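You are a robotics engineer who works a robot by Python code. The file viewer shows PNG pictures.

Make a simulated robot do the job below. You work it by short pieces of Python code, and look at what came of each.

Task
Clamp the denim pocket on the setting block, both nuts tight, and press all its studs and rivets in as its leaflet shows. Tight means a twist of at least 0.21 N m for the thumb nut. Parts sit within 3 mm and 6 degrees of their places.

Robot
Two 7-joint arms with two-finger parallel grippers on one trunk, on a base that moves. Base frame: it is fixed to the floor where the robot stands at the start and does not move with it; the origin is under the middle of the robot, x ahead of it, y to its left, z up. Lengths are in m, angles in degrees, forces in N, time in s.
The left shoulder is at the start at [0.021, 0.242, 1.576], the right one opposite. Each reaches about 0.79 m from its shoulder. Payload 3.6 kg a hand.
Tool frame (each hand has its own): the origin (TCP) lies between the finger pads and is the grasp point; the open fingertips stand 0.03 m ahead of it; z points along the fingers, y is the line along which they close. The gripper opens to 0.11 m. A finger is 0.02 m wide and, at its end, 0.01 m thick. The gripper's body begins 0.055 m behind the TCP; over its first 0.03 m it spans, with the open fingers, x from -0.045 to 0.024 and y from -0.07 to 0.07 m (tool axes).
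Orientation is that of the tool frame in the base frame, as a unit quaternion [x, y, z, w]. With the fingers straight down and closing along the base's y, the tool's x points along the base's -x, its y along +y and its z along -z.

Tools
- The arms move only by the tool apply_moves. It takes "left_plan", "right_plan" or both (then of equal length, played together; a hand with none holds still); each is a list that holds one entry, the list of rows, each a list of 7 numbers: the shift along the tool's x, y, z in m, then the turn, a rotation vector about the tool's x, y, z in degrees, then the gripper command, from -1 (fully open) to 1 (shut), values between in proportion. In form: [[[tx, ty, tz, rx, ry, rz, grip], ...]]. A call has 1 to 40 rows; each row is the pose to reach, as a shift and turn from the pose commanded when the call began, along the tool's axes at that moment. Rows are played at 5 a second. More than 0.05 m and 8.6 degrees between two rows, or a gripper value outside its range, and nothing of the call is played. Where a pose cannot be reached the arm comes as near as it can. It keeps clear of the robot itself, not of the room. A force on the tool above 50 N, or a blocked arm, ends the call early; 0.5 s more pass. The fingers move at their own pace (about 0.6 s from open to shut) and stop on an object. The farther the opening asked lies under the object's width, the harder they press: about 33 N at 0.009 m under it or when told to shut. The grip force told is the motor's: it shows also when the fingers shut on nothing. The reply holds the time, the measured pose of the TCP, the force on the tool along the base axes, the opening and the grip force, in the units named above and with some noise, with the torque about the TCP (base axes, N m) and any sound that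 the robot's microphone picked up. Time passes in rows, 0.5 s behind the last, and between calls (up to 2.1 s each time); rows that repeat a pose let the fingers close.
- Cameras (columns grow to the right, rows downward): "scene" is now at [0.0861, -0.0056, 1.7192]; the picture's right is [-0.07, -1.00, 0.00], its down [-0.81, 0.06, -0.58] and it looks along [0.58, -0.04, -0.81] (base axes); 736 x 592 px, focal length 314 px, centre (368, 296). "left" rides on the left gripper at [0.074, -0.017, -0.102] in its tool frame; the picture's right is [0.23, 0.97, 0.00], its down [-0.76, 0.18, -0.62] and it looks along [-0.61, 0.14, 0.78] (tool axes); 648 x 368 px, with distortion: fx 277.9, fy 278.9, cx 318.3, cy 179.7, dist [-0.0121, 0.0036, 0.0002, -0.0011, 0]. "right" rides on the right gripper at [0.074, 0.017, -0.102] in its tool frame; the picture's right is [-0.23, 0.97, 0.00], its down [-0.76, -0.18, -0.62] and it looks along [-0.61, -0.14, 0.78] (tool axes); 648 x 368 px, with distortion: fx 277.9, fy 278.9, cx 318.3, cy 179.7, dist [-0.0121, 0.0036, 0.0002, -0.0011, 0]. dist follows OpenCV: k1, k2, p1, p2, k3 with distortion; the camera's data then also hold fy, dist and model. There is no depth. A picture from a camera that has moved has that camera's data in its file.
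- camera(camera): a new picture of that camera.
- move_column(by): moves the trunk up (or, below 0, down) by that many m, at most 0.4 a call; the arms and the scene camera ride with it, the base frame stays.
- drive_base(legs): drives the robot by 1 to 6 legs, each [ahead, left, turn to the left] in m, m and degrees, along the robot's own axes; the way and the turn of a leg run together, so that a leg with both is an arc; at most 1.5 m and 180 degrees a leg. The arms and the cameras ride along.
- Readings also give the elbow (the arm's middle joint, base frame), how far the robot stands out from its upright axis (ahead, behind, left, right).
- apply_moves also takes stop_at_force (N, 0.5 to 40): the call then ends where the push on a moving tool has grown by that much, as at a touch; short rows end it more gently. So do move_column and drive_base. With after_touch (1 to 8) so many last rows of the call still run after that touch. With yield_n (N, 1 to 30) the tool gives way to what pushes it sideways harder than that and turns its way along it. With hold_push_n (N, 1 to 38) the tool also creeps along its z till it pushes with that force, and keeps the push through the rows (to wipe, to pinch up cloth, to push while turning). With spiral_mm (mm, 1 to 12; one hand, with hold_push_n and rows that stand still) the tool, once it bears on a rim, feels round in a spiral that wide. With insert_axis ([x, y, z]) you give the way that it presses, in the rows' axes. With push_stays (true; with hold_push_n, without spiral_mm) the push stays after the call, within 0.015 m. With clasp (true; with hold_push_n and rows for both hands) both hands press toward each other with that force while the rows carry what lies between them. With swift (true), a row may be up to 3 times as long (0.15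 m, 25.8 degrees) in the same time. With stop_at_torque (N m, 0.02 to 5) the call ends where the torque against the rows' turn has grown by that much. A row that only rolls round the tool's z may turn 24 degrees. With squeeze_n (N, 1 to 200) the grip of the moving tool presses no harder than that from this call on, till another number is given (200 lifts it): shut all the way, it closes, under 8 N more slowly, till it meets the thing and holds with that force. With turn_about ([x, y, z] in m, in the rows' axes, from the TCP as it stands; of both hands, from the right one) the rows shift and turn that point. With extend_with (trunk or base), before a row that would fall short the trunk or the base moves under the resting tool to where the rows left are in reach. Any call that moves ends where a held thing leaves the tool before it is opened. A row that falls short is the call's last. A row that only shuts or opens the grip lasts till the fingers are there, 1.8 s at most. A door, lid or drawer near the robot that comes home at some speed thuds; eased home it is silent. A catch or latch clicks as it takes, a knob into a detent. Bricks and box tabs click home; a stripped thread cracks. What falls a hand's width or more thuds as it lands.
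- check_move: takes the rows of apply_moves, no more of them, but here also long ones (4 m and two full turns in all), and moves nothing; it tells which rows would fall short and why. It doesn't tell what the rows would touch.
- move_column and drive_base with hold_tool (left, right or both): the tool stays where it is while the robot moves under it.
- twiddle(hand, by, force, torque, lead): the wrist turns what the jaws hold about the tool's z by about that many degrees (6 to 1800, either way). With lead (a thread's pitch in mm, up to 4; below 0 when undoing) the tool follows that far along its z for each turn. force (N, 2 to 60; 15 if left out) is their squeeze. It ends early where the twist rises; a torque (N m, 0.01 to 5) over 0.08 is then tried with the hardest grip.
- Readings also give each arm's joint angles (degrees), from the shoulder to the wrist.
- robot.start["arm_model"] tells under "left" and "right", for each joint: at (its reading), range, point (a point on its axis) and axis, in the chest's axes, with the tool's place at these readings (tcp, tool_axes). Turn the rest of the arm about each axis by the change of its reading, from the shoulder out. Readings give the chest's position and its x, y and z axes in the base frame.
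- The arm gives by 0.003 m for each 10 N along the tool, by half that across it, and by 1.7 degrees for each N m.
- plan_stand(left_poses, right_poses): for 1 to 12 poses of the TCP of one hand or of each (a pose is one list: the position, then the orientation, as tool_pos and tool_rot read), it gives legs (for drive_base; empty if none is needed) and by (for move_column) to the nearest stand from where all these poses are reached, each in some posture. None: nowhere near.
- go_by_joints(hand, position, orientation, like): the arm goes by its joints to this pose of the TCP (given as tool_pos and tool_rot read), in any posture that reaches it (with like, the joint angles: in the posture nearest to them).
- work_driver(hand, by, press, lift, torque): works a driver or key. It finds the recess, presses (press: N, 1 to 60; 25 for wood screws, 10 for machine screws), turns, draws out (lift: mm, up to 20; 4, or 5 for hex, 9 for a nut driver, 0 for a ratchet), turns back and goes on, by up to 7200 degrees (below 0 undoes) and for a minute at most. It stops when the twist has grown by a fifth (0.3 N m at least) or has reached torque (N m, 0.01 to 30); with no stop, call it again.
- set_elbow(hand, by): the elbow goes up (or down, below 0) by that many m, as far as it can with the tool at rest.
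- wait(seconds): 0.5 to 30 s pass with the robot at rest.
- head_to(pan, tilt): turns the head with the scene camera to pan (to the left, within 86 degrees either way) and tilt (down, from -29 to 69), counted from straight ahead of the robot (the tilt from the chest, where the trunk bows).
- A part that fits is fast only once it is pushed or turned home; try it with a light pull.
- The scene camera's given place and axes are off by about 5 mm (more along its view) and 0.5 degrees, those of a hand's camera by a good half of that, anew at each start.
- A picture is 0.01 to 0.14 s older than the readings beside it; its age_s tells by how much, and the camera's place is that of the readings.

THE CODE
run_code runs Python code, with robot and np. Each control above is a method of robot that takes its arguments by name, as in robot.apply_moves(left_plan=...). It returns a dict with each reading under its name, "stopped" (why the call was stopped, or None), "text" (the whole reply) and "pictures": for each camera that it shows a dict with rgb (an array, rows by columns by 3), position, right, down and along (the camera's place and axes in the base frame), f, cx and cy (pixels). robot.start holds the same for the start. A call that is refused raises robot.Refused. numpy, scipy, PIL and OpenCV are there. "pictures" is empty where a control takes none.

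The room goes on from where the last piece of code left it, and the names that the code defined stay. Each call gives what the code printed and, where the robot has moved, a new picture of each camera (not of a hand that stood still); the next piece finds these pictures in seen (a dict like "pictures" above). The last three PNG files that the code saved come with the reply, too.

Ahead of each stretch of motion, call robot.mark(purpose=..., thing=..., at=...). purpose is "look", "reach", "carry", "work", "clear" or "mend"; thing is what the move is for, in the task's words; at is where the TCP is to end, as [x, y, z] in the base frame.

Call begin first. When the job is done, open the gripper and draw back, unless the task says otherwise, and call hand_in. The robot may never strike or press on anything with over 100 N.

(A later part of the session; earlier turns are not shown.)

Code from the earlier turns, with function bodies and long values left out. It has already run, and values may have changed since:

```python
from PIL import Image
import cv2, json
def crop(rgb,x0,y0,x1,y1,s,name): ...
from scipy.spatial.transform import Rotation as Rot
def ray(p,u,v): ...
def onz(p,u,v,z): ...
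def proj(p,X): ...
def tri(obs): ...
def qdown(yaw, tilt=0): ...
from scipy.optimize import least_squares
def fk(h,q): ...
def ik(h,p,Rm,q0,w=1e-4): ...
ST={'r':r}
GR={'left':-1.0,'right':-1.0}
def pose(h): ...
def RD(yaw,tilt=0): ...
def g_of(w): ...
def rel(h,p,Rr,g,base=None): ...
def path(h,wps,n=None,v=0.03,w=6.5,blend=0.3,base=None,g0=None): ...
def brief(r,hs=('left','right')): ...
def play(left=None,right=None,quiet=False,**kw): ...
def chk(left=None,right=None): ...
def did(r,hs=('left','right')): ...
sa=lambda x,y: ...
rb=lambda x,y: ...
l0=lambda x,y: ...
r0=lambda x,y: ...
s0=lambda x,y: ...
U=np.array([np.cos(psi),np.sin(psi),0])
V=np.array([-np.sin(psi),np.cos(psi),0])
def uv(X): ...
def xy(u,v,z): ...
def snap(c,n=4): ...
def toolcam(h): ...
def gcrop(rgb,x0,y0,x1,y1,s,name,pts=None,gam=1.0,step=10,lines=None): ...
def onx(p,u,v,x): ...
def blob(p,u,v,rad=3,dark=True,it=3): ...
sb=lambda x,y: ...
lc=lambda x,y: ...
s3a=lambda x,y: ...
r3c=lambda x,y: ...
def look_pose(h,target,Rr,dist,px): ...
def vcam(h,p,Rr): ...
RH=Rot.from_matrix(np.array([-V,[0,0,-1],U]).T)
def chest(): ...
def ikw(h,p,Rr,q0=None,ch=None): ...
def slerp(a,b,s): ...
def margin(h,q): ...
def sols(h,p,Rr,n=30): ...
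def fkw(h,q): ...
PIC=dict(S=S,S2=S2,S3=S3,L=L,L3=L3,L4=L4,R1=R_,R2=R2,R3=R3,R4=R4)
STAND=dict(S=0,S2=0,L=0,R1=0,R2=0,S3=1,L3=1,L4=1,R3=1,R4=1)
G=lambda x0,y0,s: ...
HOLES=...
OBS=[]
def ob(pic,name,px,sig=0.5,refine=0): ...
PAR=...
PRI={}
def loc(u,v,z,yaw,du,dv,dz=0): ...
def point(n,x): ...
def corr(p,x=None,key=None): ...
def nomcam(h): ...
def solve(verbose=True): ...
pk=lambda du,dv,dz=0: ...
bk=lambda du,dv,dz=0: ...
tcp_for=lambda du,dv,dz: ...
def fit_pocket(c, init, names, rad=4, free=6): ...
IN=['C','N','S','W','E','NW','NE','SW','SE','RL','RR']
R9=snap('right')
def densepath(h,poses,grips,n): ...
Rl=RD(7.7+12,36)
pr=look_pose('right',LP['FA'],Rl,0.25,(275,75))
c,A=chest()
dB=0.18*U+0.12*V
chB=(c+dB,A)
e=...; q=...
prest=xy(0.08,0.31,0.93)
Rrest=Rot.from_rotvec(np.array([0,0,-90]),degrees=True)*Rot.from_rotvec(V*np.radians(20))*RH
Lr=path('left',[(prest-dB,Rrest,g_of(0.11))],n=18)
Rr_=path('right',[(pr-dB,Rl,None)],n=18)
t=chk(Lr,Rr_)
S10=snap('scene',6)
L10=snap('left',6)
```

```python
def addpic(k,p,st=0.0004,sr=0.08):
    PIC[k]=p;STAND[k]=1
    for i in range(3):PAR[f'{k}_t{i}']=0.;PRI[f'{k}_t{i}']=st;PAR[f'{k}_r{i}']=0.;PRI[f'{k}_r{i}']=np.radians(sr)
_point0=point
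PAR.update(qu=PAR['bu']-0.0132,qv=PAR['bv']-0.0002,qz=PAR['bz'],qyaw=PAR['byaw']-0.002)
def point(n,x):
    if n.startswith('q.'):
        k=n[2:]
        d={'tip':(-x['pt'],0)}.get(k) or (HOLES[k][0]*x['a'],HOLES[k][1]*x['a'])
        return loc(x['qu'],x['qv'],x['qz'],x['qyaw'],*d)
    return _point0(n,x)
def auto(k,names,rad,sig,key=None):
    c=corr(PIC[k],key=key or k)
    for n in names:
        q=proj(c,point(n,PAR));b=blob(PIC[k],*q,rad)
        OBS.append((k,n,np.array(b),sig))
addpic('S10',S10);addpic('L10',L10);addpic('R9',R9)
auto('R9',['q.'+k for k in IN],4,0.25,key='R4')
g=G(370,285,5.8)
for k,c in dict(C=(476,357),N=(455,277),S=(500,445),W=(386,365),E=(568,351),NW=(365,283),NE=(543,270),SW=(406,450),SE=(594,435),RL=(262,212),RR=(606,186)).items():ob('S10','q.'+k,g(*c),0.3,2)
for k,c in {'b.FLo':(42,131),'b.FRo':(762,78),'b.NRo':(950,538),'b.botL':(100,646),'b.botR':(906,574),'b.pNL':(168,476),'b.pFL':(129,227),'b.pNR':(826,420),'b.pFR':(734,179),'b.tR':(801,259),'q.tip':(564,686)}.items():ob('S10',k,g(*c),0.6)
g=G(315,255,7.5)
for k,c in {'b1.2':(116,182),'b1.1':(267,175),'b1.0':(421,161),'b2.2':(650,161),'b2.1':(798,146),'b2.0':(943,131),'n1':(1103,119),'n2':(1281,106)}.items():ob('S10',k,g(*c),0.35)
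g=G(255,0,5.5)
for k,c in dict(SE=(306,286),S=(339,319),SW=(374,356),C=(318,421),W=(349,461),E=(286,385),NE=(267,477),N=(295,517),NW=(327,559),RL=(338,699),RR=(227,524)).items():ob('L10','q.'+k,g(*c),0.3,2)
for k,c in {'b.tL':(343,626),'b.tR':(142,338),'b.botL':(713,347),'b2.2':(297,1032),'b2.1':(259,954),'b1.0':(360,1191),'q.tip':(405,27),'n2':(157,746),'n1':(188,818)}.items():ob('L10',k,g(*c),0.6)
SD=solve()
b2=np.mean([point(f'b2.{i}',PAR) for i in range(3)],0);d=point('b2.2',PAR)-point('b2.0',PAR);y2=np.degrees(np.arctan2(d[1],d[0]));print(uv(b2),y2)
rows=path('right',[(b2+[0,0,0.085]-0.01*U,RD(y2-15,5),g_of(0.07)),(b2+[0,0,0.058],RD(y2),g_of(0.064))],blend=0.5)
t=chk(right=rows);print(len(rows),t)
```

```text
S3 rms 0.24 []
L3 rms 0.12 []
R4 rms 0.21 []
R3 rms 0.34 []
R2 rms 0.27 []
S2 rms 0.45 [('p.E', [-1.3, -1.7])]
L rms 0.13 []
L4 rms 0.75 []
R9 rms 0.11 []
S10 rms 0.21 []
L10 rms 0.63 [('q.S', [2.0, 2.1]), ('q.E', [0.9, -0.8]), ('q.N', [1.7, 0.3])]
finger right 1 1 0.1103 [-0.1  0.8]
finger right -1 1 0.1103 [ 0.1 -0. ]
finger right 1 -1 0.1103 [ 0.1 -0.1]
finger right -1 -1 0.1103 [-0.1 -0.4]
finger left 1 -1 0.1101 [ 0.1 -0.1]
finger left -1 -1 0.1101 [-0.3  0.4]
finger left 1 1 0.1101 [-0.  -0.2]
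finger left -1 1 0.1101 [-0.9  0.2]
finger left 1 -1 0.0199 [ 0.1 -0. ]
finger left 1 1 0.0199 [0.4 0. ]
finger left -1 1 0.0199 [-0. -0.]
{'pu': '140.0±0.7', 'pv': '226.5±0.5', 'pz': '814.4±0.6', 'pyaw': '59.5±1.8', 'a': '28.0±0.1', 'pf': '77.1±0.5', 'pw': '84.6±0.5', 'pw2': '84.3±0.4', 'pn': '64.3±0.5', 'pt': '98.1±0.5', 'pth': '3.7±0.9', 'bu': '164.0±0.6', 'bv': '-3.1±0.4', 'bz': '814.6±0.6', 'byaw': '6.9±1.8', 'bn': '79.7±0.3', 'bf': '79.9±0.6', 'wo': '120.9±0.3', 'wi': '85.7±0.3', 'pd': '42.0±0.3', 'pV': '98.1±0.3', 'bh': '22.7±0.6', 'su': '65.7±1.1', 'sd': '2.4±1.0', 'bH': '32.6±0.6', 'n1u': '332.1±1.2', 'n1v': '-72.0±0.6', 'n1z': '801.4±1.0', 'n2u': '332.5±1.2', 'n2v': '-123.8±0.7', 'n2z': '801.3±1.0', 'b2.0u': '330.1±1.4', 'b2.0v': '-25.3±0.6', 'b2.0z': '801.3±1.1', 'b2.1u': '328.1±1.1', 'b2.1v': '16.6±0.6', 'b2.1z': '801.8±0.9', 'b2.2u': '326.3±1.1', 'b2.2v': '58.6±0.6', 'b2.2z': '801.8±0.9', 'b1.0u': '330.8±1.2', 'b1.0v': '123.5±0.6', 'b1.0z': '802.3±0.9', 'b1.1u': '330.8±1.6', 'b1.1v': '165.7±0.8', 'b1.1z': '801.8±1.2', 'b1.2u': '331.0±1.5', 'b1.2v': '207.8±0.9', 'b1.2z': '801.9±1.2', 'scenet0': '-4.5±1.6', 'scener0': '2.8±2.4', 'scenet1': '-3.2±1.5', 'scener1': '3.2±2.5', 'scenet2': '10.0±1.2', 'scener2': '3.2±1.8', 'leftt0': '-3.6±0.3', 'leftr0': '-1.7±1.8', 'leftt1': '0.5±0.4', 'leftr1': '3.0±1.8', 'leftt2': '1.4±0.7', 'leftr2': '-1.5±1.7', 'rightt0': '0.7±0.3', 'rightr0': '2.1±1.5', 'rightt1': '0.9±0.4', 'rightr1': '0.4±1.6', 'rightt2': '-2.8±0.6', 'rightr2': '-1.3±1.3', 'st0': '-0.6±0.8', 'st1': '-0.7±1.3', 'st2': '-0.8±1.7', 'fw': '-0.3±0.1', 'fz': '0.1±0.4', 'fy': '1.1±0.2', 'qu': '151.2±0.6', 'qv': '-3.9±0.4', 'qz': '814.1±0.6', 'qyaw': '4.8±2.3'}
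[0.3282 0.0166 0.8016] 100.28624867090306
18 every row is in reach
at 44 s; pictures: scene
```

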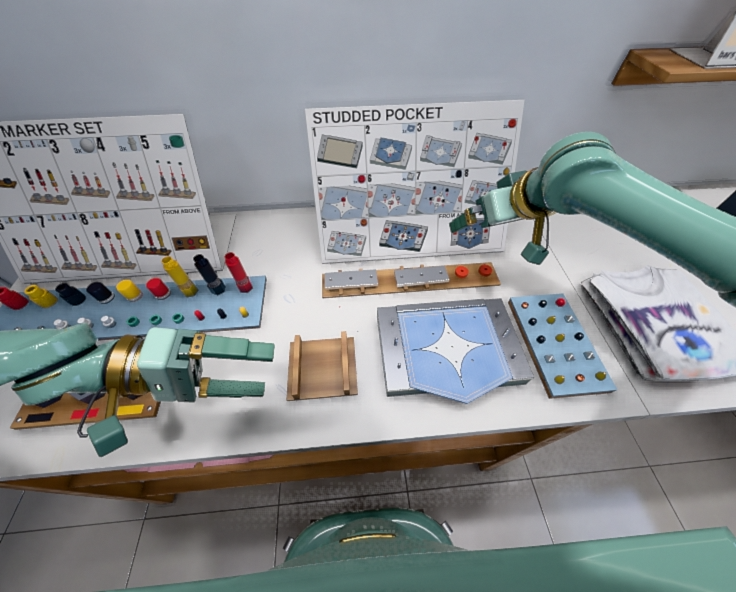

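```python
robot.mark(purpose="reach",thing="clamp bar",at=(b2+[0,0,0.0225]).tolist())
r=play(right=rows)
print(uv(pose('right')[0]))
R11=snap('right');c=corr(R11)
gcrop(R11['rgb'],170,0,470,230,4.6,'a.png',gam=1.3,pts=proj(c,[point(k,PAR) for k in('b2.0','b2.1','b2.2','b1.0')]))
```

```text
t 48.2 stopped: None
  right [0.9025, -0.14, 0.859] ypr [100.2   0.2  -0.1] F [-0.7, 0.1, -0.4] T [-0.01, -0.05, 0.0] gap 0.0651 0.0 q [75.3, 20.5, -71.8, 67.5, 101.0, -109.3, -14.1] el [0.6989, -0.3462, 1.0639]
  ! right joints allow a turn about the tool's z of: [190.0, -160.0]
[0.3296 0.016  0.859 ]
at 48 s; pictures: scene, right, a.png
```

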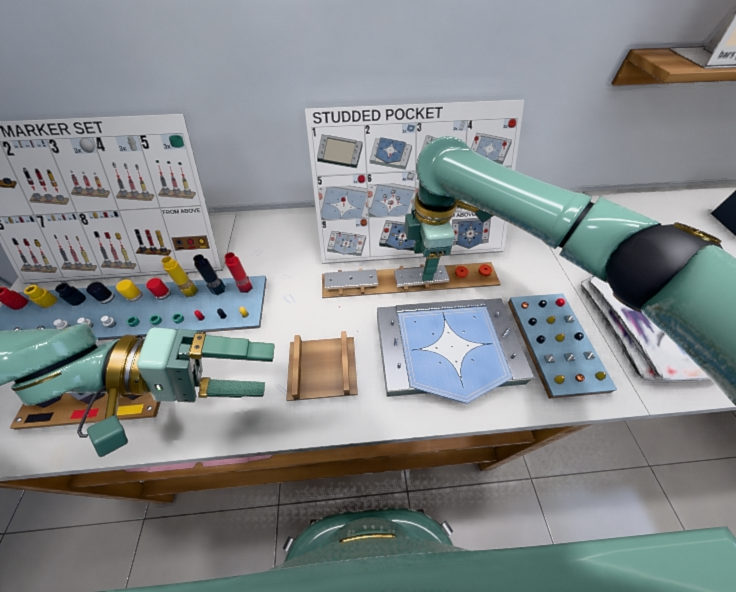

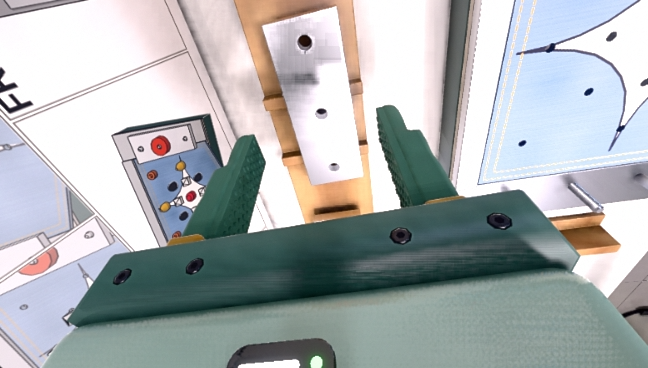

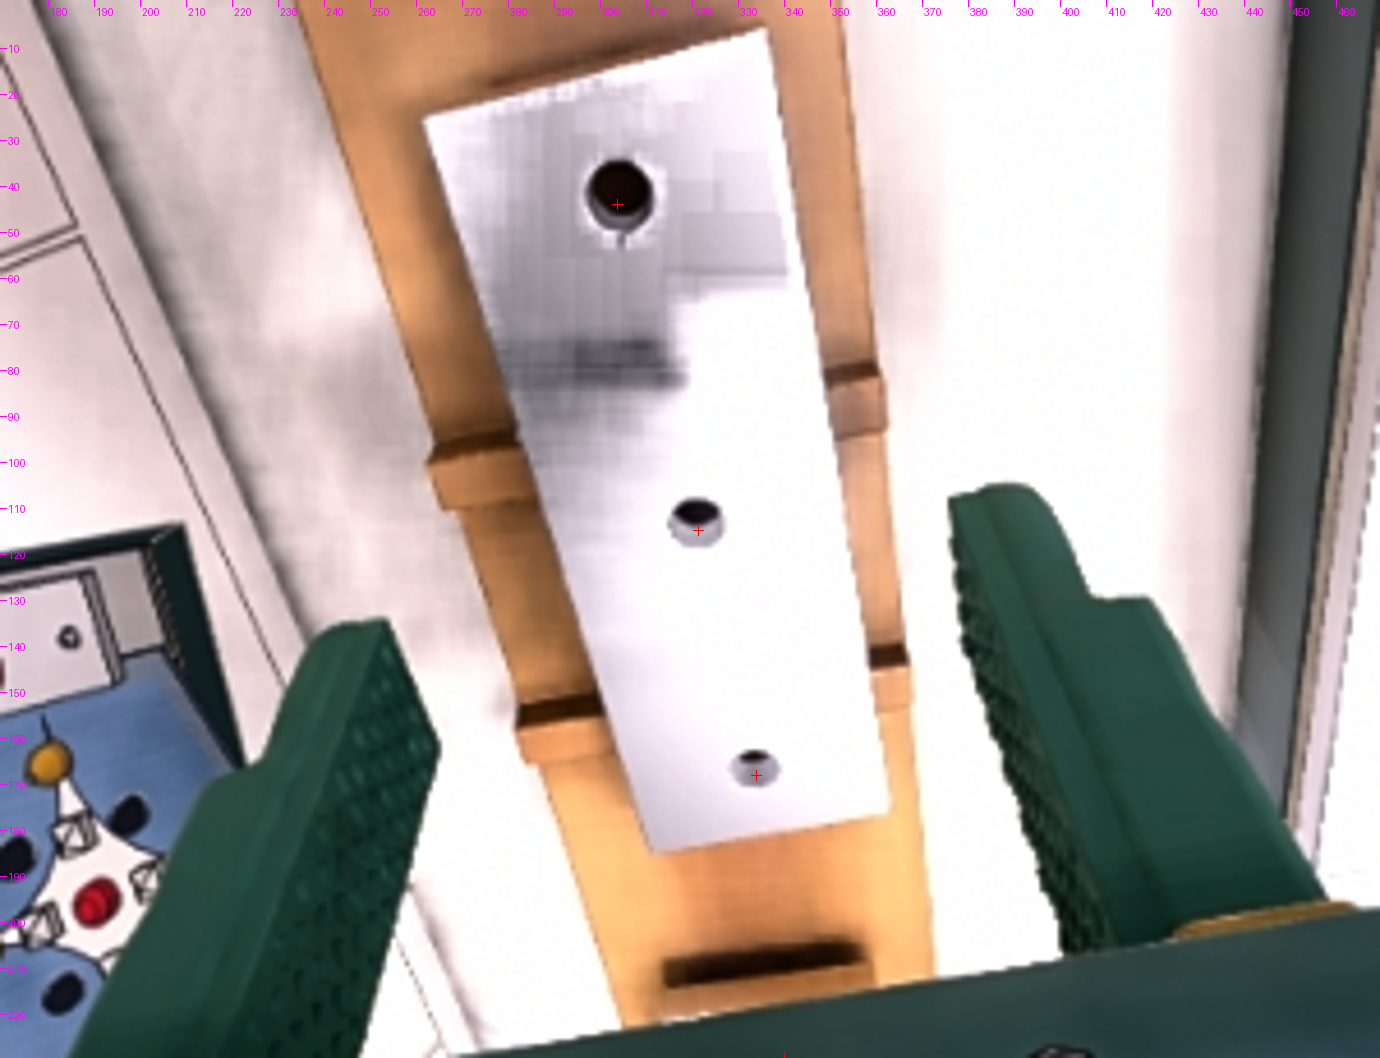

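```python
addpic('R11',R11);g=G(170,0,4.6)
for k,c in {'b2.0':(620,196),'b2.1':(697,522),'b2.2':(755,768)}.items():ob('R11',k,g(*c),0.25)
auto('R11',['q.RL','q.NW'],4,0.3)
SD=solve(False)
c=corr(R11,key='R11')
hb=[point(f'b2.{i}',PAR) for i in range(3)];print([uv(h) for h in hb])
b2=np.mean(hb,0);d=hb[2]-hb[0];y2=np.degrees(np.arctan2(d[1],d[0]));print(uv(b2),y2)
print([Rot.from_euler('z',-y2,degrees=True).apply(onz(c,*g(*q),b2[2])-b2) for q in((423,118),(767,28),(889,811),(653,854))])
print({k:round(PAR[k]*1000,1) for k in PAR if k.startswith(('right','R11','bz','bu','bv'))})
tg=b2+[0,0,0.0255]
rows=path('right',[(tg+[0,0,0.012],RD(y2),None),(tg,None,g_of(0.056))],n=6)
r=play(right=rows+[rows[-1][:6]+[g_of(0.044)]]+[rows[-1][:6]+[1]]*2)
print(uv(pose('right')[0]),uv(tg))
```

```text
[array([ 0.3297, -0.0258,  0.8014]), array([0.3281, 0.016 , 0.8015]), array([0.3265, 0.0581, 0.8014])]
[0.3281 0.0161 0.8014] 99.91101996387202
[array([-0.0547, -0.0197,  0.    ]), array([-0.0547,  0.0199,  0.    ]), array([0.0549, 0.0194, 0.    ]), array([ 0.0553, -0.0196,  0.    ])]
{'bu': 164.1, 'bv': -3.4, 'bz': 814.5, 'rightt0': 0.8, 'rightr0': 2.3, 'rightt1': 1.0, 'rightr1': -0.3, 'rightt2': -2.9, 'rightr2': -1.4, 'R11_t0': 0.0, 'R11_r0': -0.7, 'R11_t1': 0.3, 'R11_r1': 0.2, 'R11_t2': 0.0, 'R11_r2': -0.4}
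t 51.5 stopped: None
  right [0.8999, -0.1401, 0.8275] ypr [99.8 -0.2 -0. ] F [0.8, 0.4, 0.3] T [0.0, 0.01, -0.01] gap 0.039 33.0 q [72.3, 19.3, -71.7, 64.5, 96.9, -104.9, -17.5] el [0.6927, -0.3388, 1.0474]
  ! right joints allow a turn about the tool's z of: [190.0, -150.0]
[0.327  0.0162 0.8275] [0.3281 0.0161 0.8269]
at 51 s; pictures: scene, right
```

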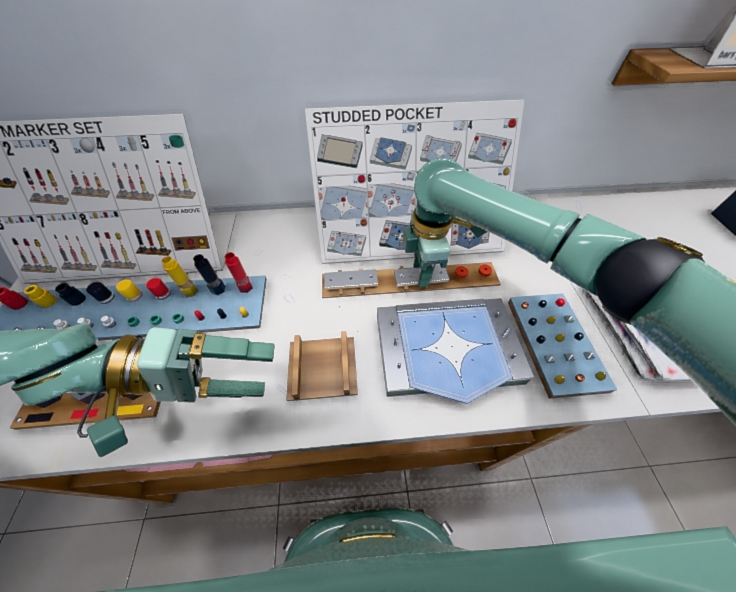

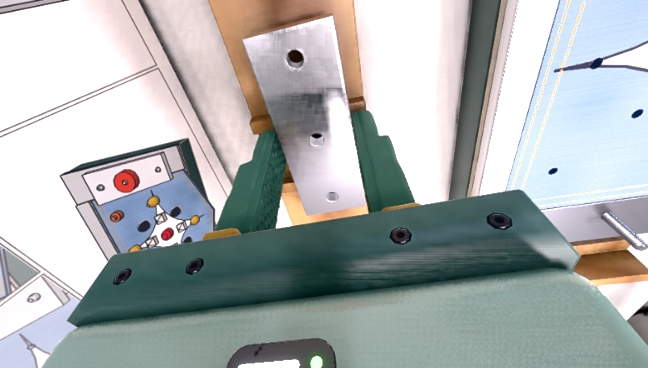

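```python
pg,Rg=pose('right')
YB=7.7+np.degrees(PAR['byaw'])
boltR=bk(0,-PAR['pV']);boltL=bk(0,PAR['pV'])
robot.mark(purpose="carry",thing="clamp bar",at=(boltR+[0,0,0.032]).tolist())
hov=boltR+[0,0,0.060]
rows=path('right',[(pg+[0,0,0.055],None,None),(hov+[0,0,0.015],RD(YB),None),(hov,None,None)],blend=0.35)
t=chk(right=rows);print(len(rows),t)
if 'every row' in t:
    r=play(right=rows)
    print(uv(pose('right')[0]),uv(hov))
    R12=snap('right');c=corr(R12)
    gcrop(R12['rgb'],200,0,440,225,5,'a.png',gam=1.0,pts=proj(c,[point(k,PAR) for k in('b.tR','b.pNR','b.pFR')]))
    L12=snap('left');gcrop(L12['rgb'],240,0,360,130,8,'b.png',gam=0.8)
```

```text
22 every row is in reach
t 56.1 stopped: None
  right [0.7551, -0.2779, 0.8741] ypr [ 8.1  0.1 -0.1] F [-0.1, -0.5, -1.1] T [-0.05, 0.02, 0.03] gap 0.039 32.7 q [74.8, 58.8, -82.1, 117.1, 104.7, -101.8, 89.1] el [0.6113, -0.5246, 1.1042]
  ! right joints allow a turn about the tool's z of: [80.0, -260.0]
[ 0.1651 -0.1009  0.8741] [ 0.1647 -0.1016  0.8745]
at 56 s; pictures: scene, right, a.png, b.png
```

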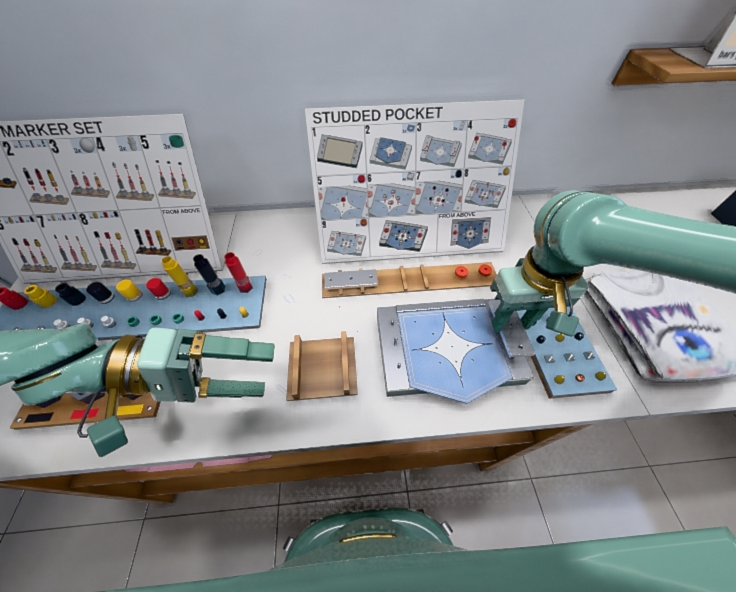

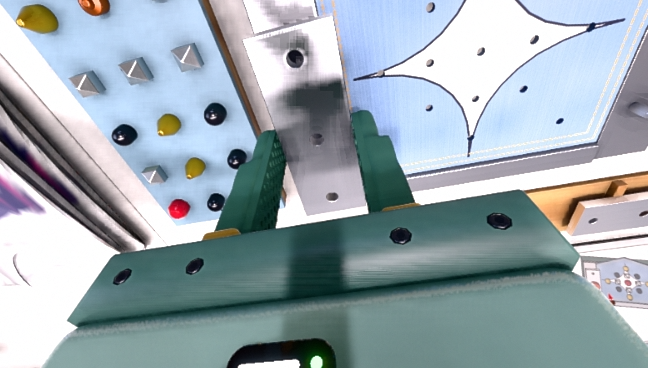

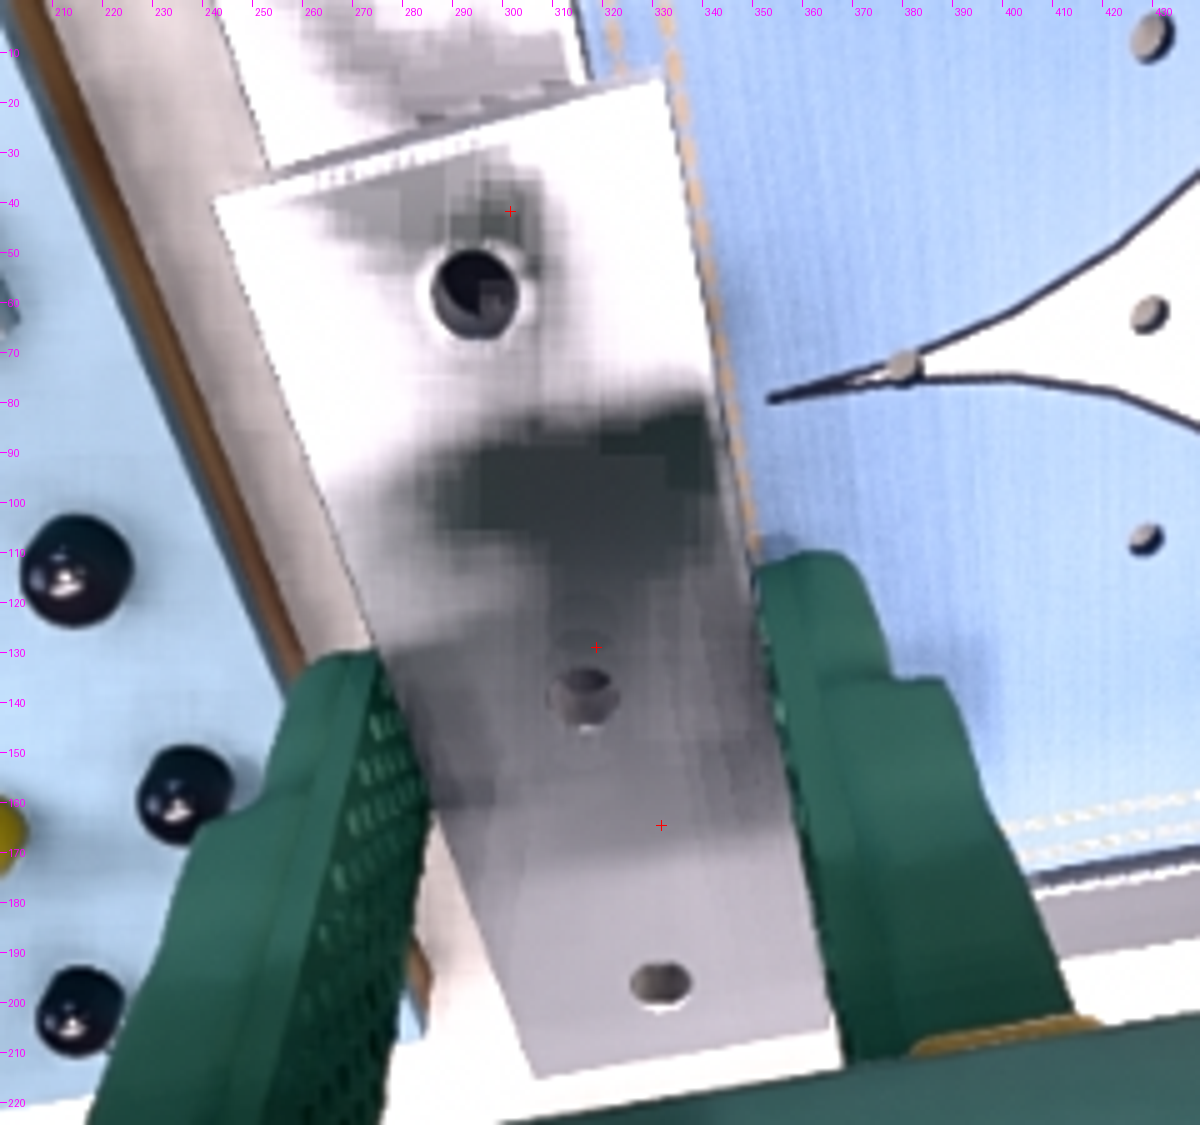

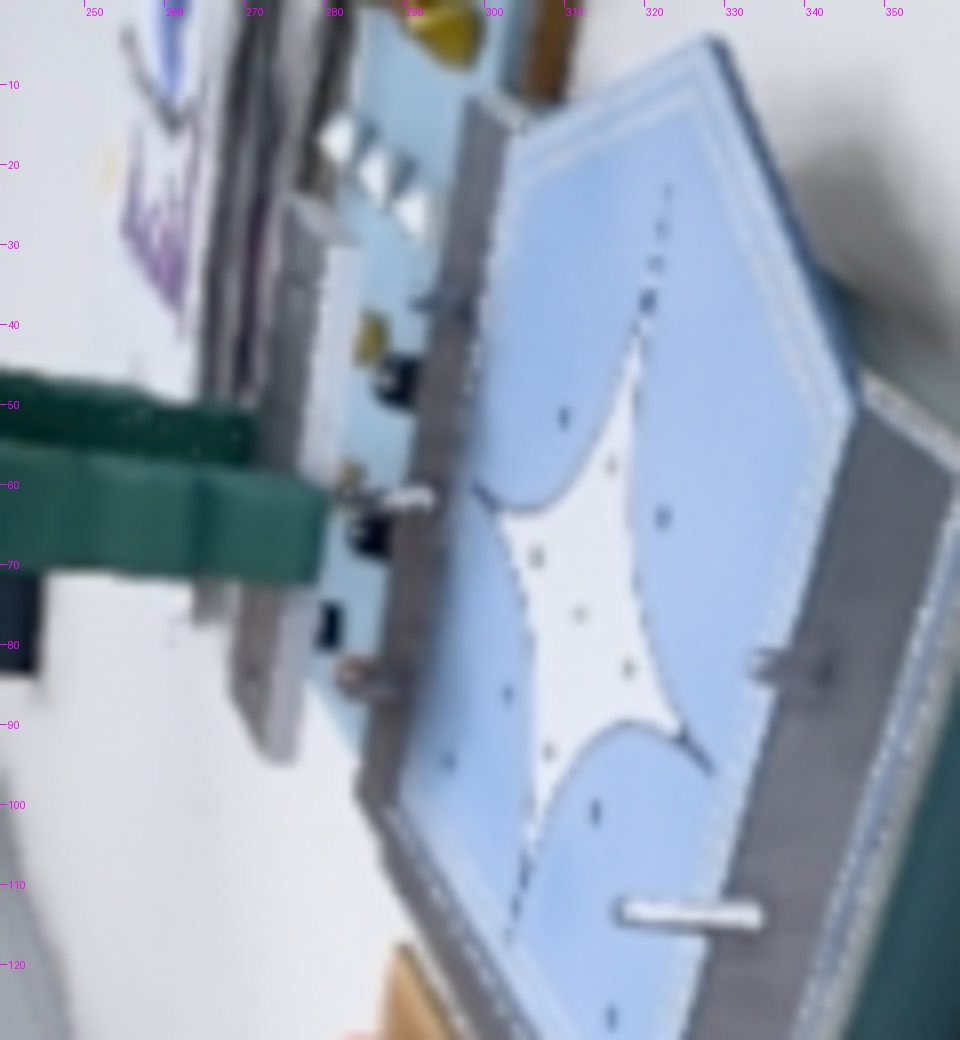

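```python
from scipy import ndimage as ndi
def holec(c,X,rad=0.002):
    """centre of a hole's rim near world point X: template match of a soft 'differs from background' map"""
    u,v=proj(c,X);th=np.linspace(0,2*np.pi,24,endpoint=False)
    ring=proj(c,X+rad*np.c_[np.cos(th),np.sin(th),0*th])-[u,v]
    rp=np.abs(ring).max();W=int(rp+6)
    iu,iv=int(round(u)),int(round(v))
    if iu-W<0 or iv-W<0 or iu+W>=c['rgb'].shape[1] or iv+W>=c['rgb'].shape[0]:return None
    w=c['rgb'][iv-W:iv+W+1,iu-W:iu+W+1].astype(np.float32);s=6
    w=cv2.resize(w,None,fx=s,fy=s,interpolation=cv2.INTER_CUBIC)
    bg=np.median(w.reshape(-1,3),0);d=np.linalg.norm(w-bg,axis=2)
    m=d>55
    lab,n=ndi.label(m);best=None
    for i in range(1,n+1):
        mm=ndi.binary_fill_holes(lab==i);yy,xx=np.nonzero(mm)
        if xx.min()==0 or yy.min()==0 or xx.max()==m.shape[1]-1 or yy.max()==m.shape[0]-1:continue
        if best is None or len(xx)>len(best[0]):best=(xx,yy)
    if best is None:return None
    xx,yy=best;A0=cv2.contourArea(ring.astype(np.float32))
    ar=len(xx)/s/s/A0
    if not 0.5<ar<2.2:return None
    return np.array([iu-W+(xx.mean()+.5)/s-.5,iv-W+(yy.mean()+.5)/s-.5]),ar
def localize(p,pts,px,sig=0.3,st=0.0008,sr=0.15,show=True):
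    c0=corr(p);A=np.array([c0['right'],c0['down'],c0['along']]).T
    def mk(x):
        q=dict(c0);q['position']=c0['position']+x[:3];B=Rot.from_rotvec(x[3:]).as_matrix()@A
        q['right'],q['down'],q['along']=B.T;return q
    s=least_squares(lambda x:np.r_[((np.atleast_2d(proj(mk(x),pts))-px)/sig).ravel(),x[:3]/st,x[3:]/np.radians(sr)],np.zeros(6),x_scale=1e-3,loss='soft_l1',f_scale=2)
    q=mk(s.x);e=np.atleast_2d(proj(q,pts))-px
    if show:print('localize n',len(pts),'shift mm',(s.x[:3]*1000).round(2),'deg',np.degrees(s.x[3:]).round(2),'rms',np.sqrt((e**2).mean()).round(2),'max',np.abs(e).max().round(2))
    return q
def loc_holes(p,names=IN,**kw):
    c=corr(p);pts=[];px=[];ns=[]
    for k in names:
        X=point('q.'+k,PAR);h=holec(c,X)
        if h is not None:pts.append(X);px.append(h[0]);ns.append((k,round(h[1],2)))
    print(ns)
    return localize(p,np.array(pts),np.array(px),**kw),ns,px
c,ns,px=loc_holes(R12)
def fit_bar(c,hp,cp,z0):
    # holes (near,mid,far), corners (nearR,nearL,farL,farR)
    M=np.array([[-.042,0,0],[0,0,0],[.042,0,0],[-.055,-.0197,0],[-.055,.0197,0],[.055,.0197,0],[.055,-.0197,0]])
    px=np.array(list(hp)+list(cp));ok=~np.isnan(px[:,0]);w=np.array([1,1,1,.5,.5,.5,.5])[ok,None]
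    f=lambda x:np.r_[((proj(c,x[:3]+Rot.from_euler('ZYX',x[3:]).apply(M[ok]))-px[ok])*w).ravel()/0.3,x[4:]/0.01]
    p0=pose('right')[0]
    s=least_squares(f,np.r_[p0[:2],z0,np.radians(YB),0,0],x_scale=1e-3)
    print('bar',uv(s.x[:3]),'ypr',np.degrees(s.x[3:]).round(2),'rms',np.sqrt((s.fun**2).mean()).round(2)*0.3)
    return s.x
g=G(200,0,5)
x=fit_bar(c,[g(475,294),g(584,697),g(660,983)],[g(213,201),g(664,77),g(830,1028),g(535,1078)],0.848)
print('bolt',uv(boltR),YB,'delta',uv(boltR)-uv(x[:3]))
```

```text
[('C', 1.38), ('N', 1.26), ('W', 1.43), ('E', 1.38), ('NW', 1.44), ('NE', 1.44), ('SE', 1.46), ('RL', 1.52)]
localize n 8 shift mm [1.69 1.19 0.08] deg [ 0.03 -0.05 -0.05] rms 0.09 max 0.17
bar [ 0.1659 -0.1019  0.8492] ypr [ 8.09 -0.01 -0.19] rms 0.189
bolt [ 0.1647 -0.1016  0.8145] 8.051948645399316 delta [-0.0013  0.0003 -0.0347]
at 56 s; pictures: none, as the robot has not moved
```

```python
def down_rows(h,dxy,zs,g=None,Rr=None,k0=1):
    p0,R0=pose(h);g=GR[h] if g is None else g
    return [rel(h,p0+np.r_[np.array(dxy[:2])*min(1,k/k0),-z],R0 if Rr is None else slerp(R0,Rr,min(1,k/k0)),g) for k,z in enumerate(zs,1)]
z0=pose('right')[0][2]
r=play(right=down_rows('right',boltR-x[:3],[0.001,0.003,0.005,0.008,0.012,0.016,0.019,0.022,0.025,0.027,0.029,0.031,0.033]),stop_at_force=4)
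print(uv(pose('right')[0]),'down',z0-pose('right')[0][2])
R13=snap('right');gcrop(R13['rgb'],200,0,440,225,4,'a.png')
```

```text
t 59.2 stopped: stopped in row 13 (right hand): the force on the tool changed by as much as was asked; the commanded pose now lies on the row's line, as far along as the tool got
  right [0.7541, -0.2785, 0.8469] ypr [ 8.1  0.1 -0.1] F [-0.9, 0.6, 0.3] T [0.03, -0.01, 0.02] gap 0.039 33.2 q [71.2, 57.8, -82.6, 115.2, 99.8, -98.2, 87.2] el [0.6086, -0.5239, 1.0864]
  ! right joints allow a turn about the tool's z of: [80.0, -260.0]
  ! stopped in row 13 (right hand): the force on the tool changed by as much as was asked; the commanded pose now lies on the row's line, as far along as the tool got
[ 0.164  -0.1014  0.8469] down 0.027200000000000002
at 59 s; pictures: scene, right, a.png
```

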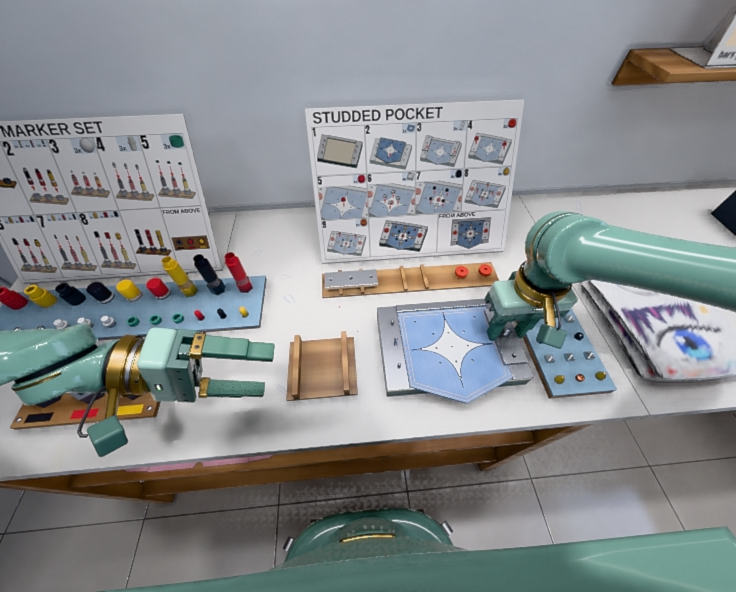

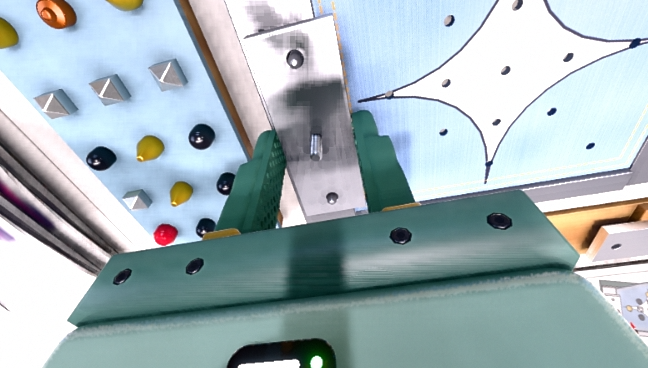

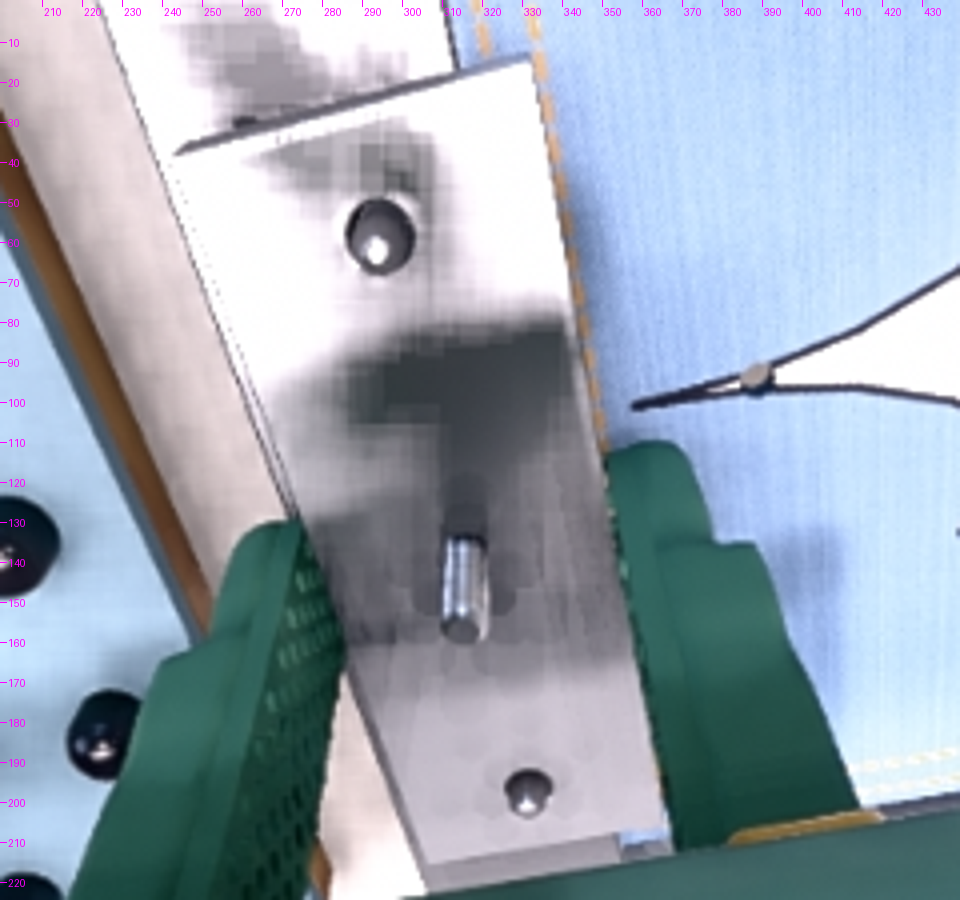

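```python
hb=[point(f'b1.{i}',PAR) for i in range(3)];b1=np.mean(hb,0);b1[2]=0.8014;d=hb[2]-hb[0];y1=np.degrees(np.arctan2(d[1],d[0]));print(uv(b1),y1)
p0,R0=pose('right');go=g_of(0.056)
robot.mark(purpose="reach",thing="second clamp bar",at=(b1+[0,0,0.0255]).tolist())
rows=[[0,0,0,0,0,0,g_of(0.048)],[0,0,-0.001,0,0,0,go]]+path('right',[(p0+[0,0,0.045],None,None),(b1+[0,0,0.08],RD(y1),g_of(0.062)),(b1+[0,0,0.052],None,None)],g0=go,blend=0.4)
t=chk(right=rows);print(len(rows),t)
if 'every row' in t:
    r=play(right=rows);print(uv(pose('right')[0]))
    R14=snap('right');c=corr(R14)
    gcrop(R14['rgb'],200,0,440,225,5,'a.png',gam=1.3,pts=proj(c,hb))
```

```text
[0.3312 0.1654 0.8014] 97.51427214486164
23 every row is in reach
t 64.4 stopped: None
  right [0.8839, 0.0088, 0.8515] ypr [97.2  0.1 -0.2] F [-0.8, -0.1, -0.6] T [0.0, 0.02, -0.02] gap 0.0616 0.0 q [78.5, -5.0, -74.7, 43.2, 96.4, -104.3, -10.8] el [0.6903, -0.2097, 1.0723]
  ! right joints allow a turn about the tool's z of: [180.0, -160.0]
[0.3311 0.1659 0.8515]
at 64 s; pictures: scene, right, a.png
```

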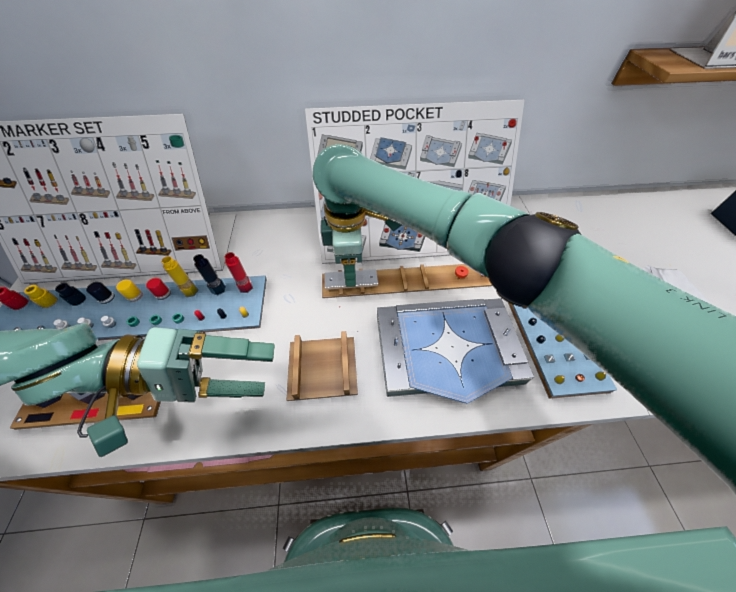

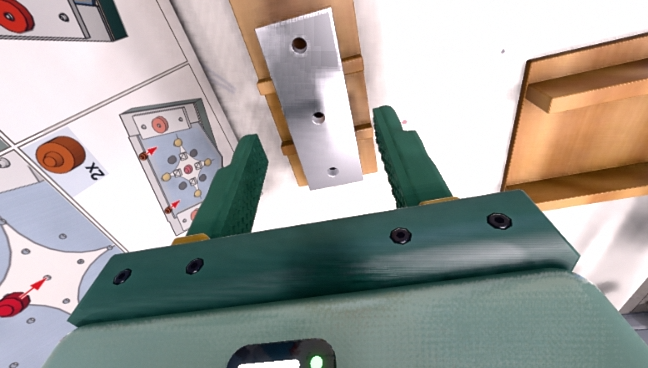

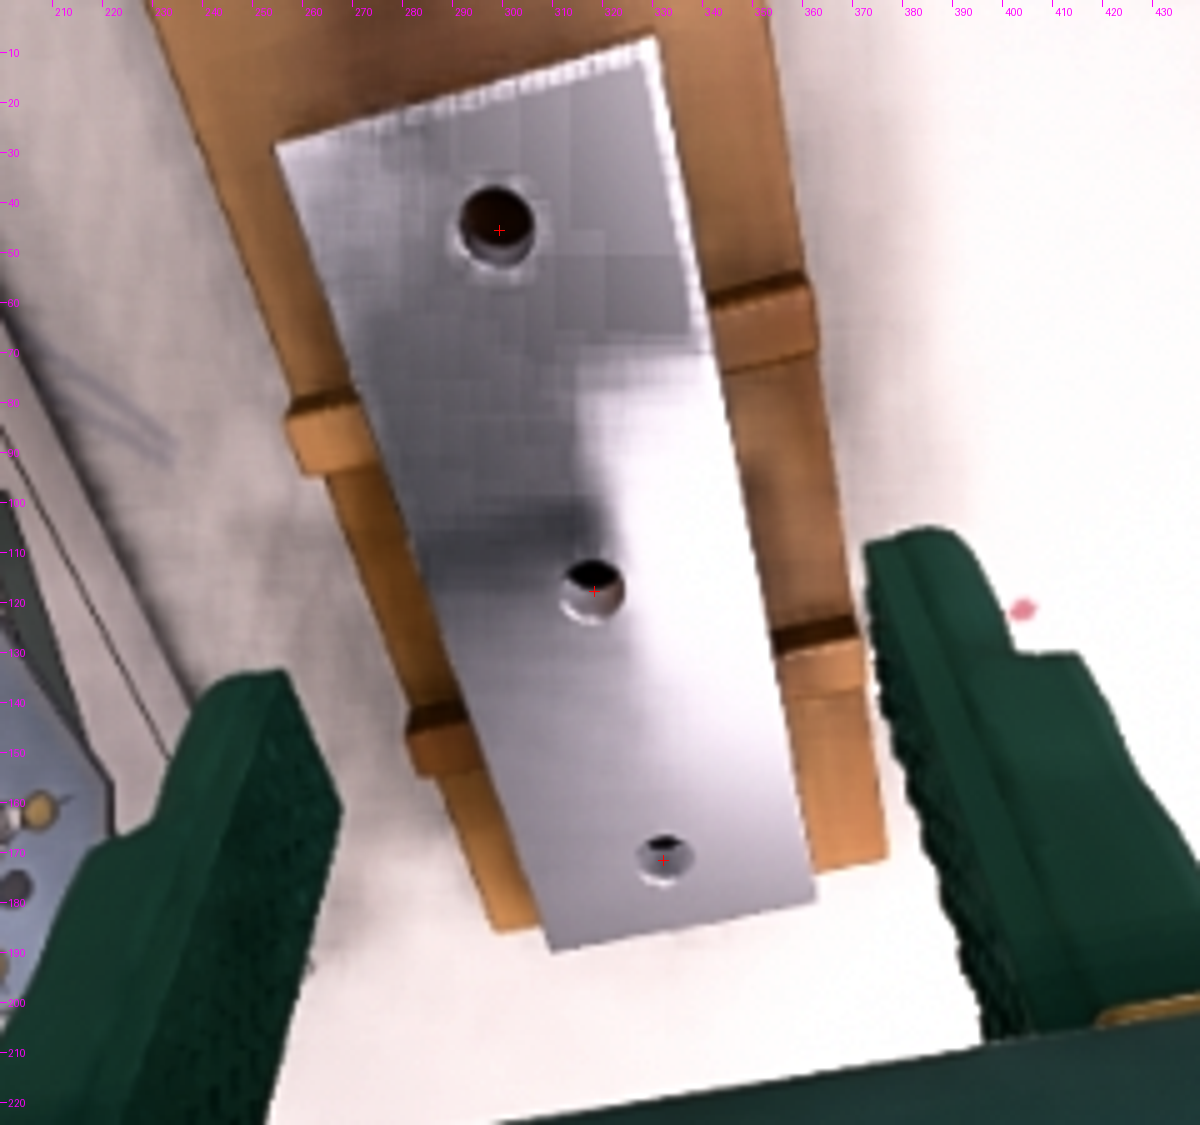

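```python
tg=b1+[0,0,0.026]
rows=path('right',[(tg+[0,0,0.01],RD(y1),None),(tg,None,g_of(0.054))],n=5)
r=play(right=rows+[rows[-1][:6]+[g_of(0.044)]]+[rows[-1][:6]+[1]]*2)
print(uv(pose('right')[0]),uv(tg))
assert 0.036<r['right_finger_gap']<0.042
pg,Rg=pose('right')
robot.mark(purpose="carry",thing="second clamp bar",at=(boltL+[0,0,0.032]).tolist())
hov=boltL+[0,0,0.060]-0.0012*U
rows=path('right',[(pg+[0,0,0.055],None,None),(hov+[0,0,0.015],RD(YB),None),(hov,None,None)],blend=0.35)
t=chk(right=rows);print(len(rows),t)
if 'every row' in t:
    r=play(right=rows)
    print(uv(pose('right')[0]),uv(hov))
    R15=snap('right');c,ns,px=loc_holes(R15)
    gcrop(R15['rgb'],200,0,440,225,5,'a.png',gam=1.0,pts=proj(c,[point(k,PAR) for k in('b.tL','b.pNL','b.pFL')]))
```

```text
t 67.1 stopped: None
  right [0.8845, 0.0075, 0.8289] ypr [97.7 -0.2  0.2] F [0.4, -0.5, 2.2] T [-0.02, -0.04, -0.01] gap 0.0391 32.9 q [76.8, -6.9, -74.7, 38.1, 93.8, -100.3, -15.7] el [0.6872, -0.1969, 1.0682]
  ! right joints allow a turn about the tool's z of: [190.0, -150.0]
[0.3315 0.1646 0.8289] [0.3312 0.1654 0.8274]
21 every row is in reach
t 71.7 stopped: None
  right [0.7271, -0.084, 0.8738] ypr [7.9 0.1 0.1] F [0.5, 0.4, -0.3] T [0.02, 0.03, 0.01] gap 0.0391 32.6 q [81.8, 25.7, -90.8, 108.5, 106.0, -105.3, 116.0] el [0.7003, -0.3712, 1.0882]
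  ! right joints allow a turn about the tool's z of: [60.0, -310.0]
[0.1633 0.095  0.8738] [0.1623 0.0948 0.8745]
[('C', 1.52), ('N', 1.34), ('S', 1.57), ('W', 1.58), ('E', 1.54), ('NW', 1.59), ('NE', 1.62), ('SW', 1.55), ('SE', 1.55), ('RR', 1.56)]
localize n 10 shift mm [ 0.63 -0.14  0.21] deg [-0.01  0.03  0.41] rms 0.09 max 0.19
at 72 s; pictures: scene, right, a.png
```

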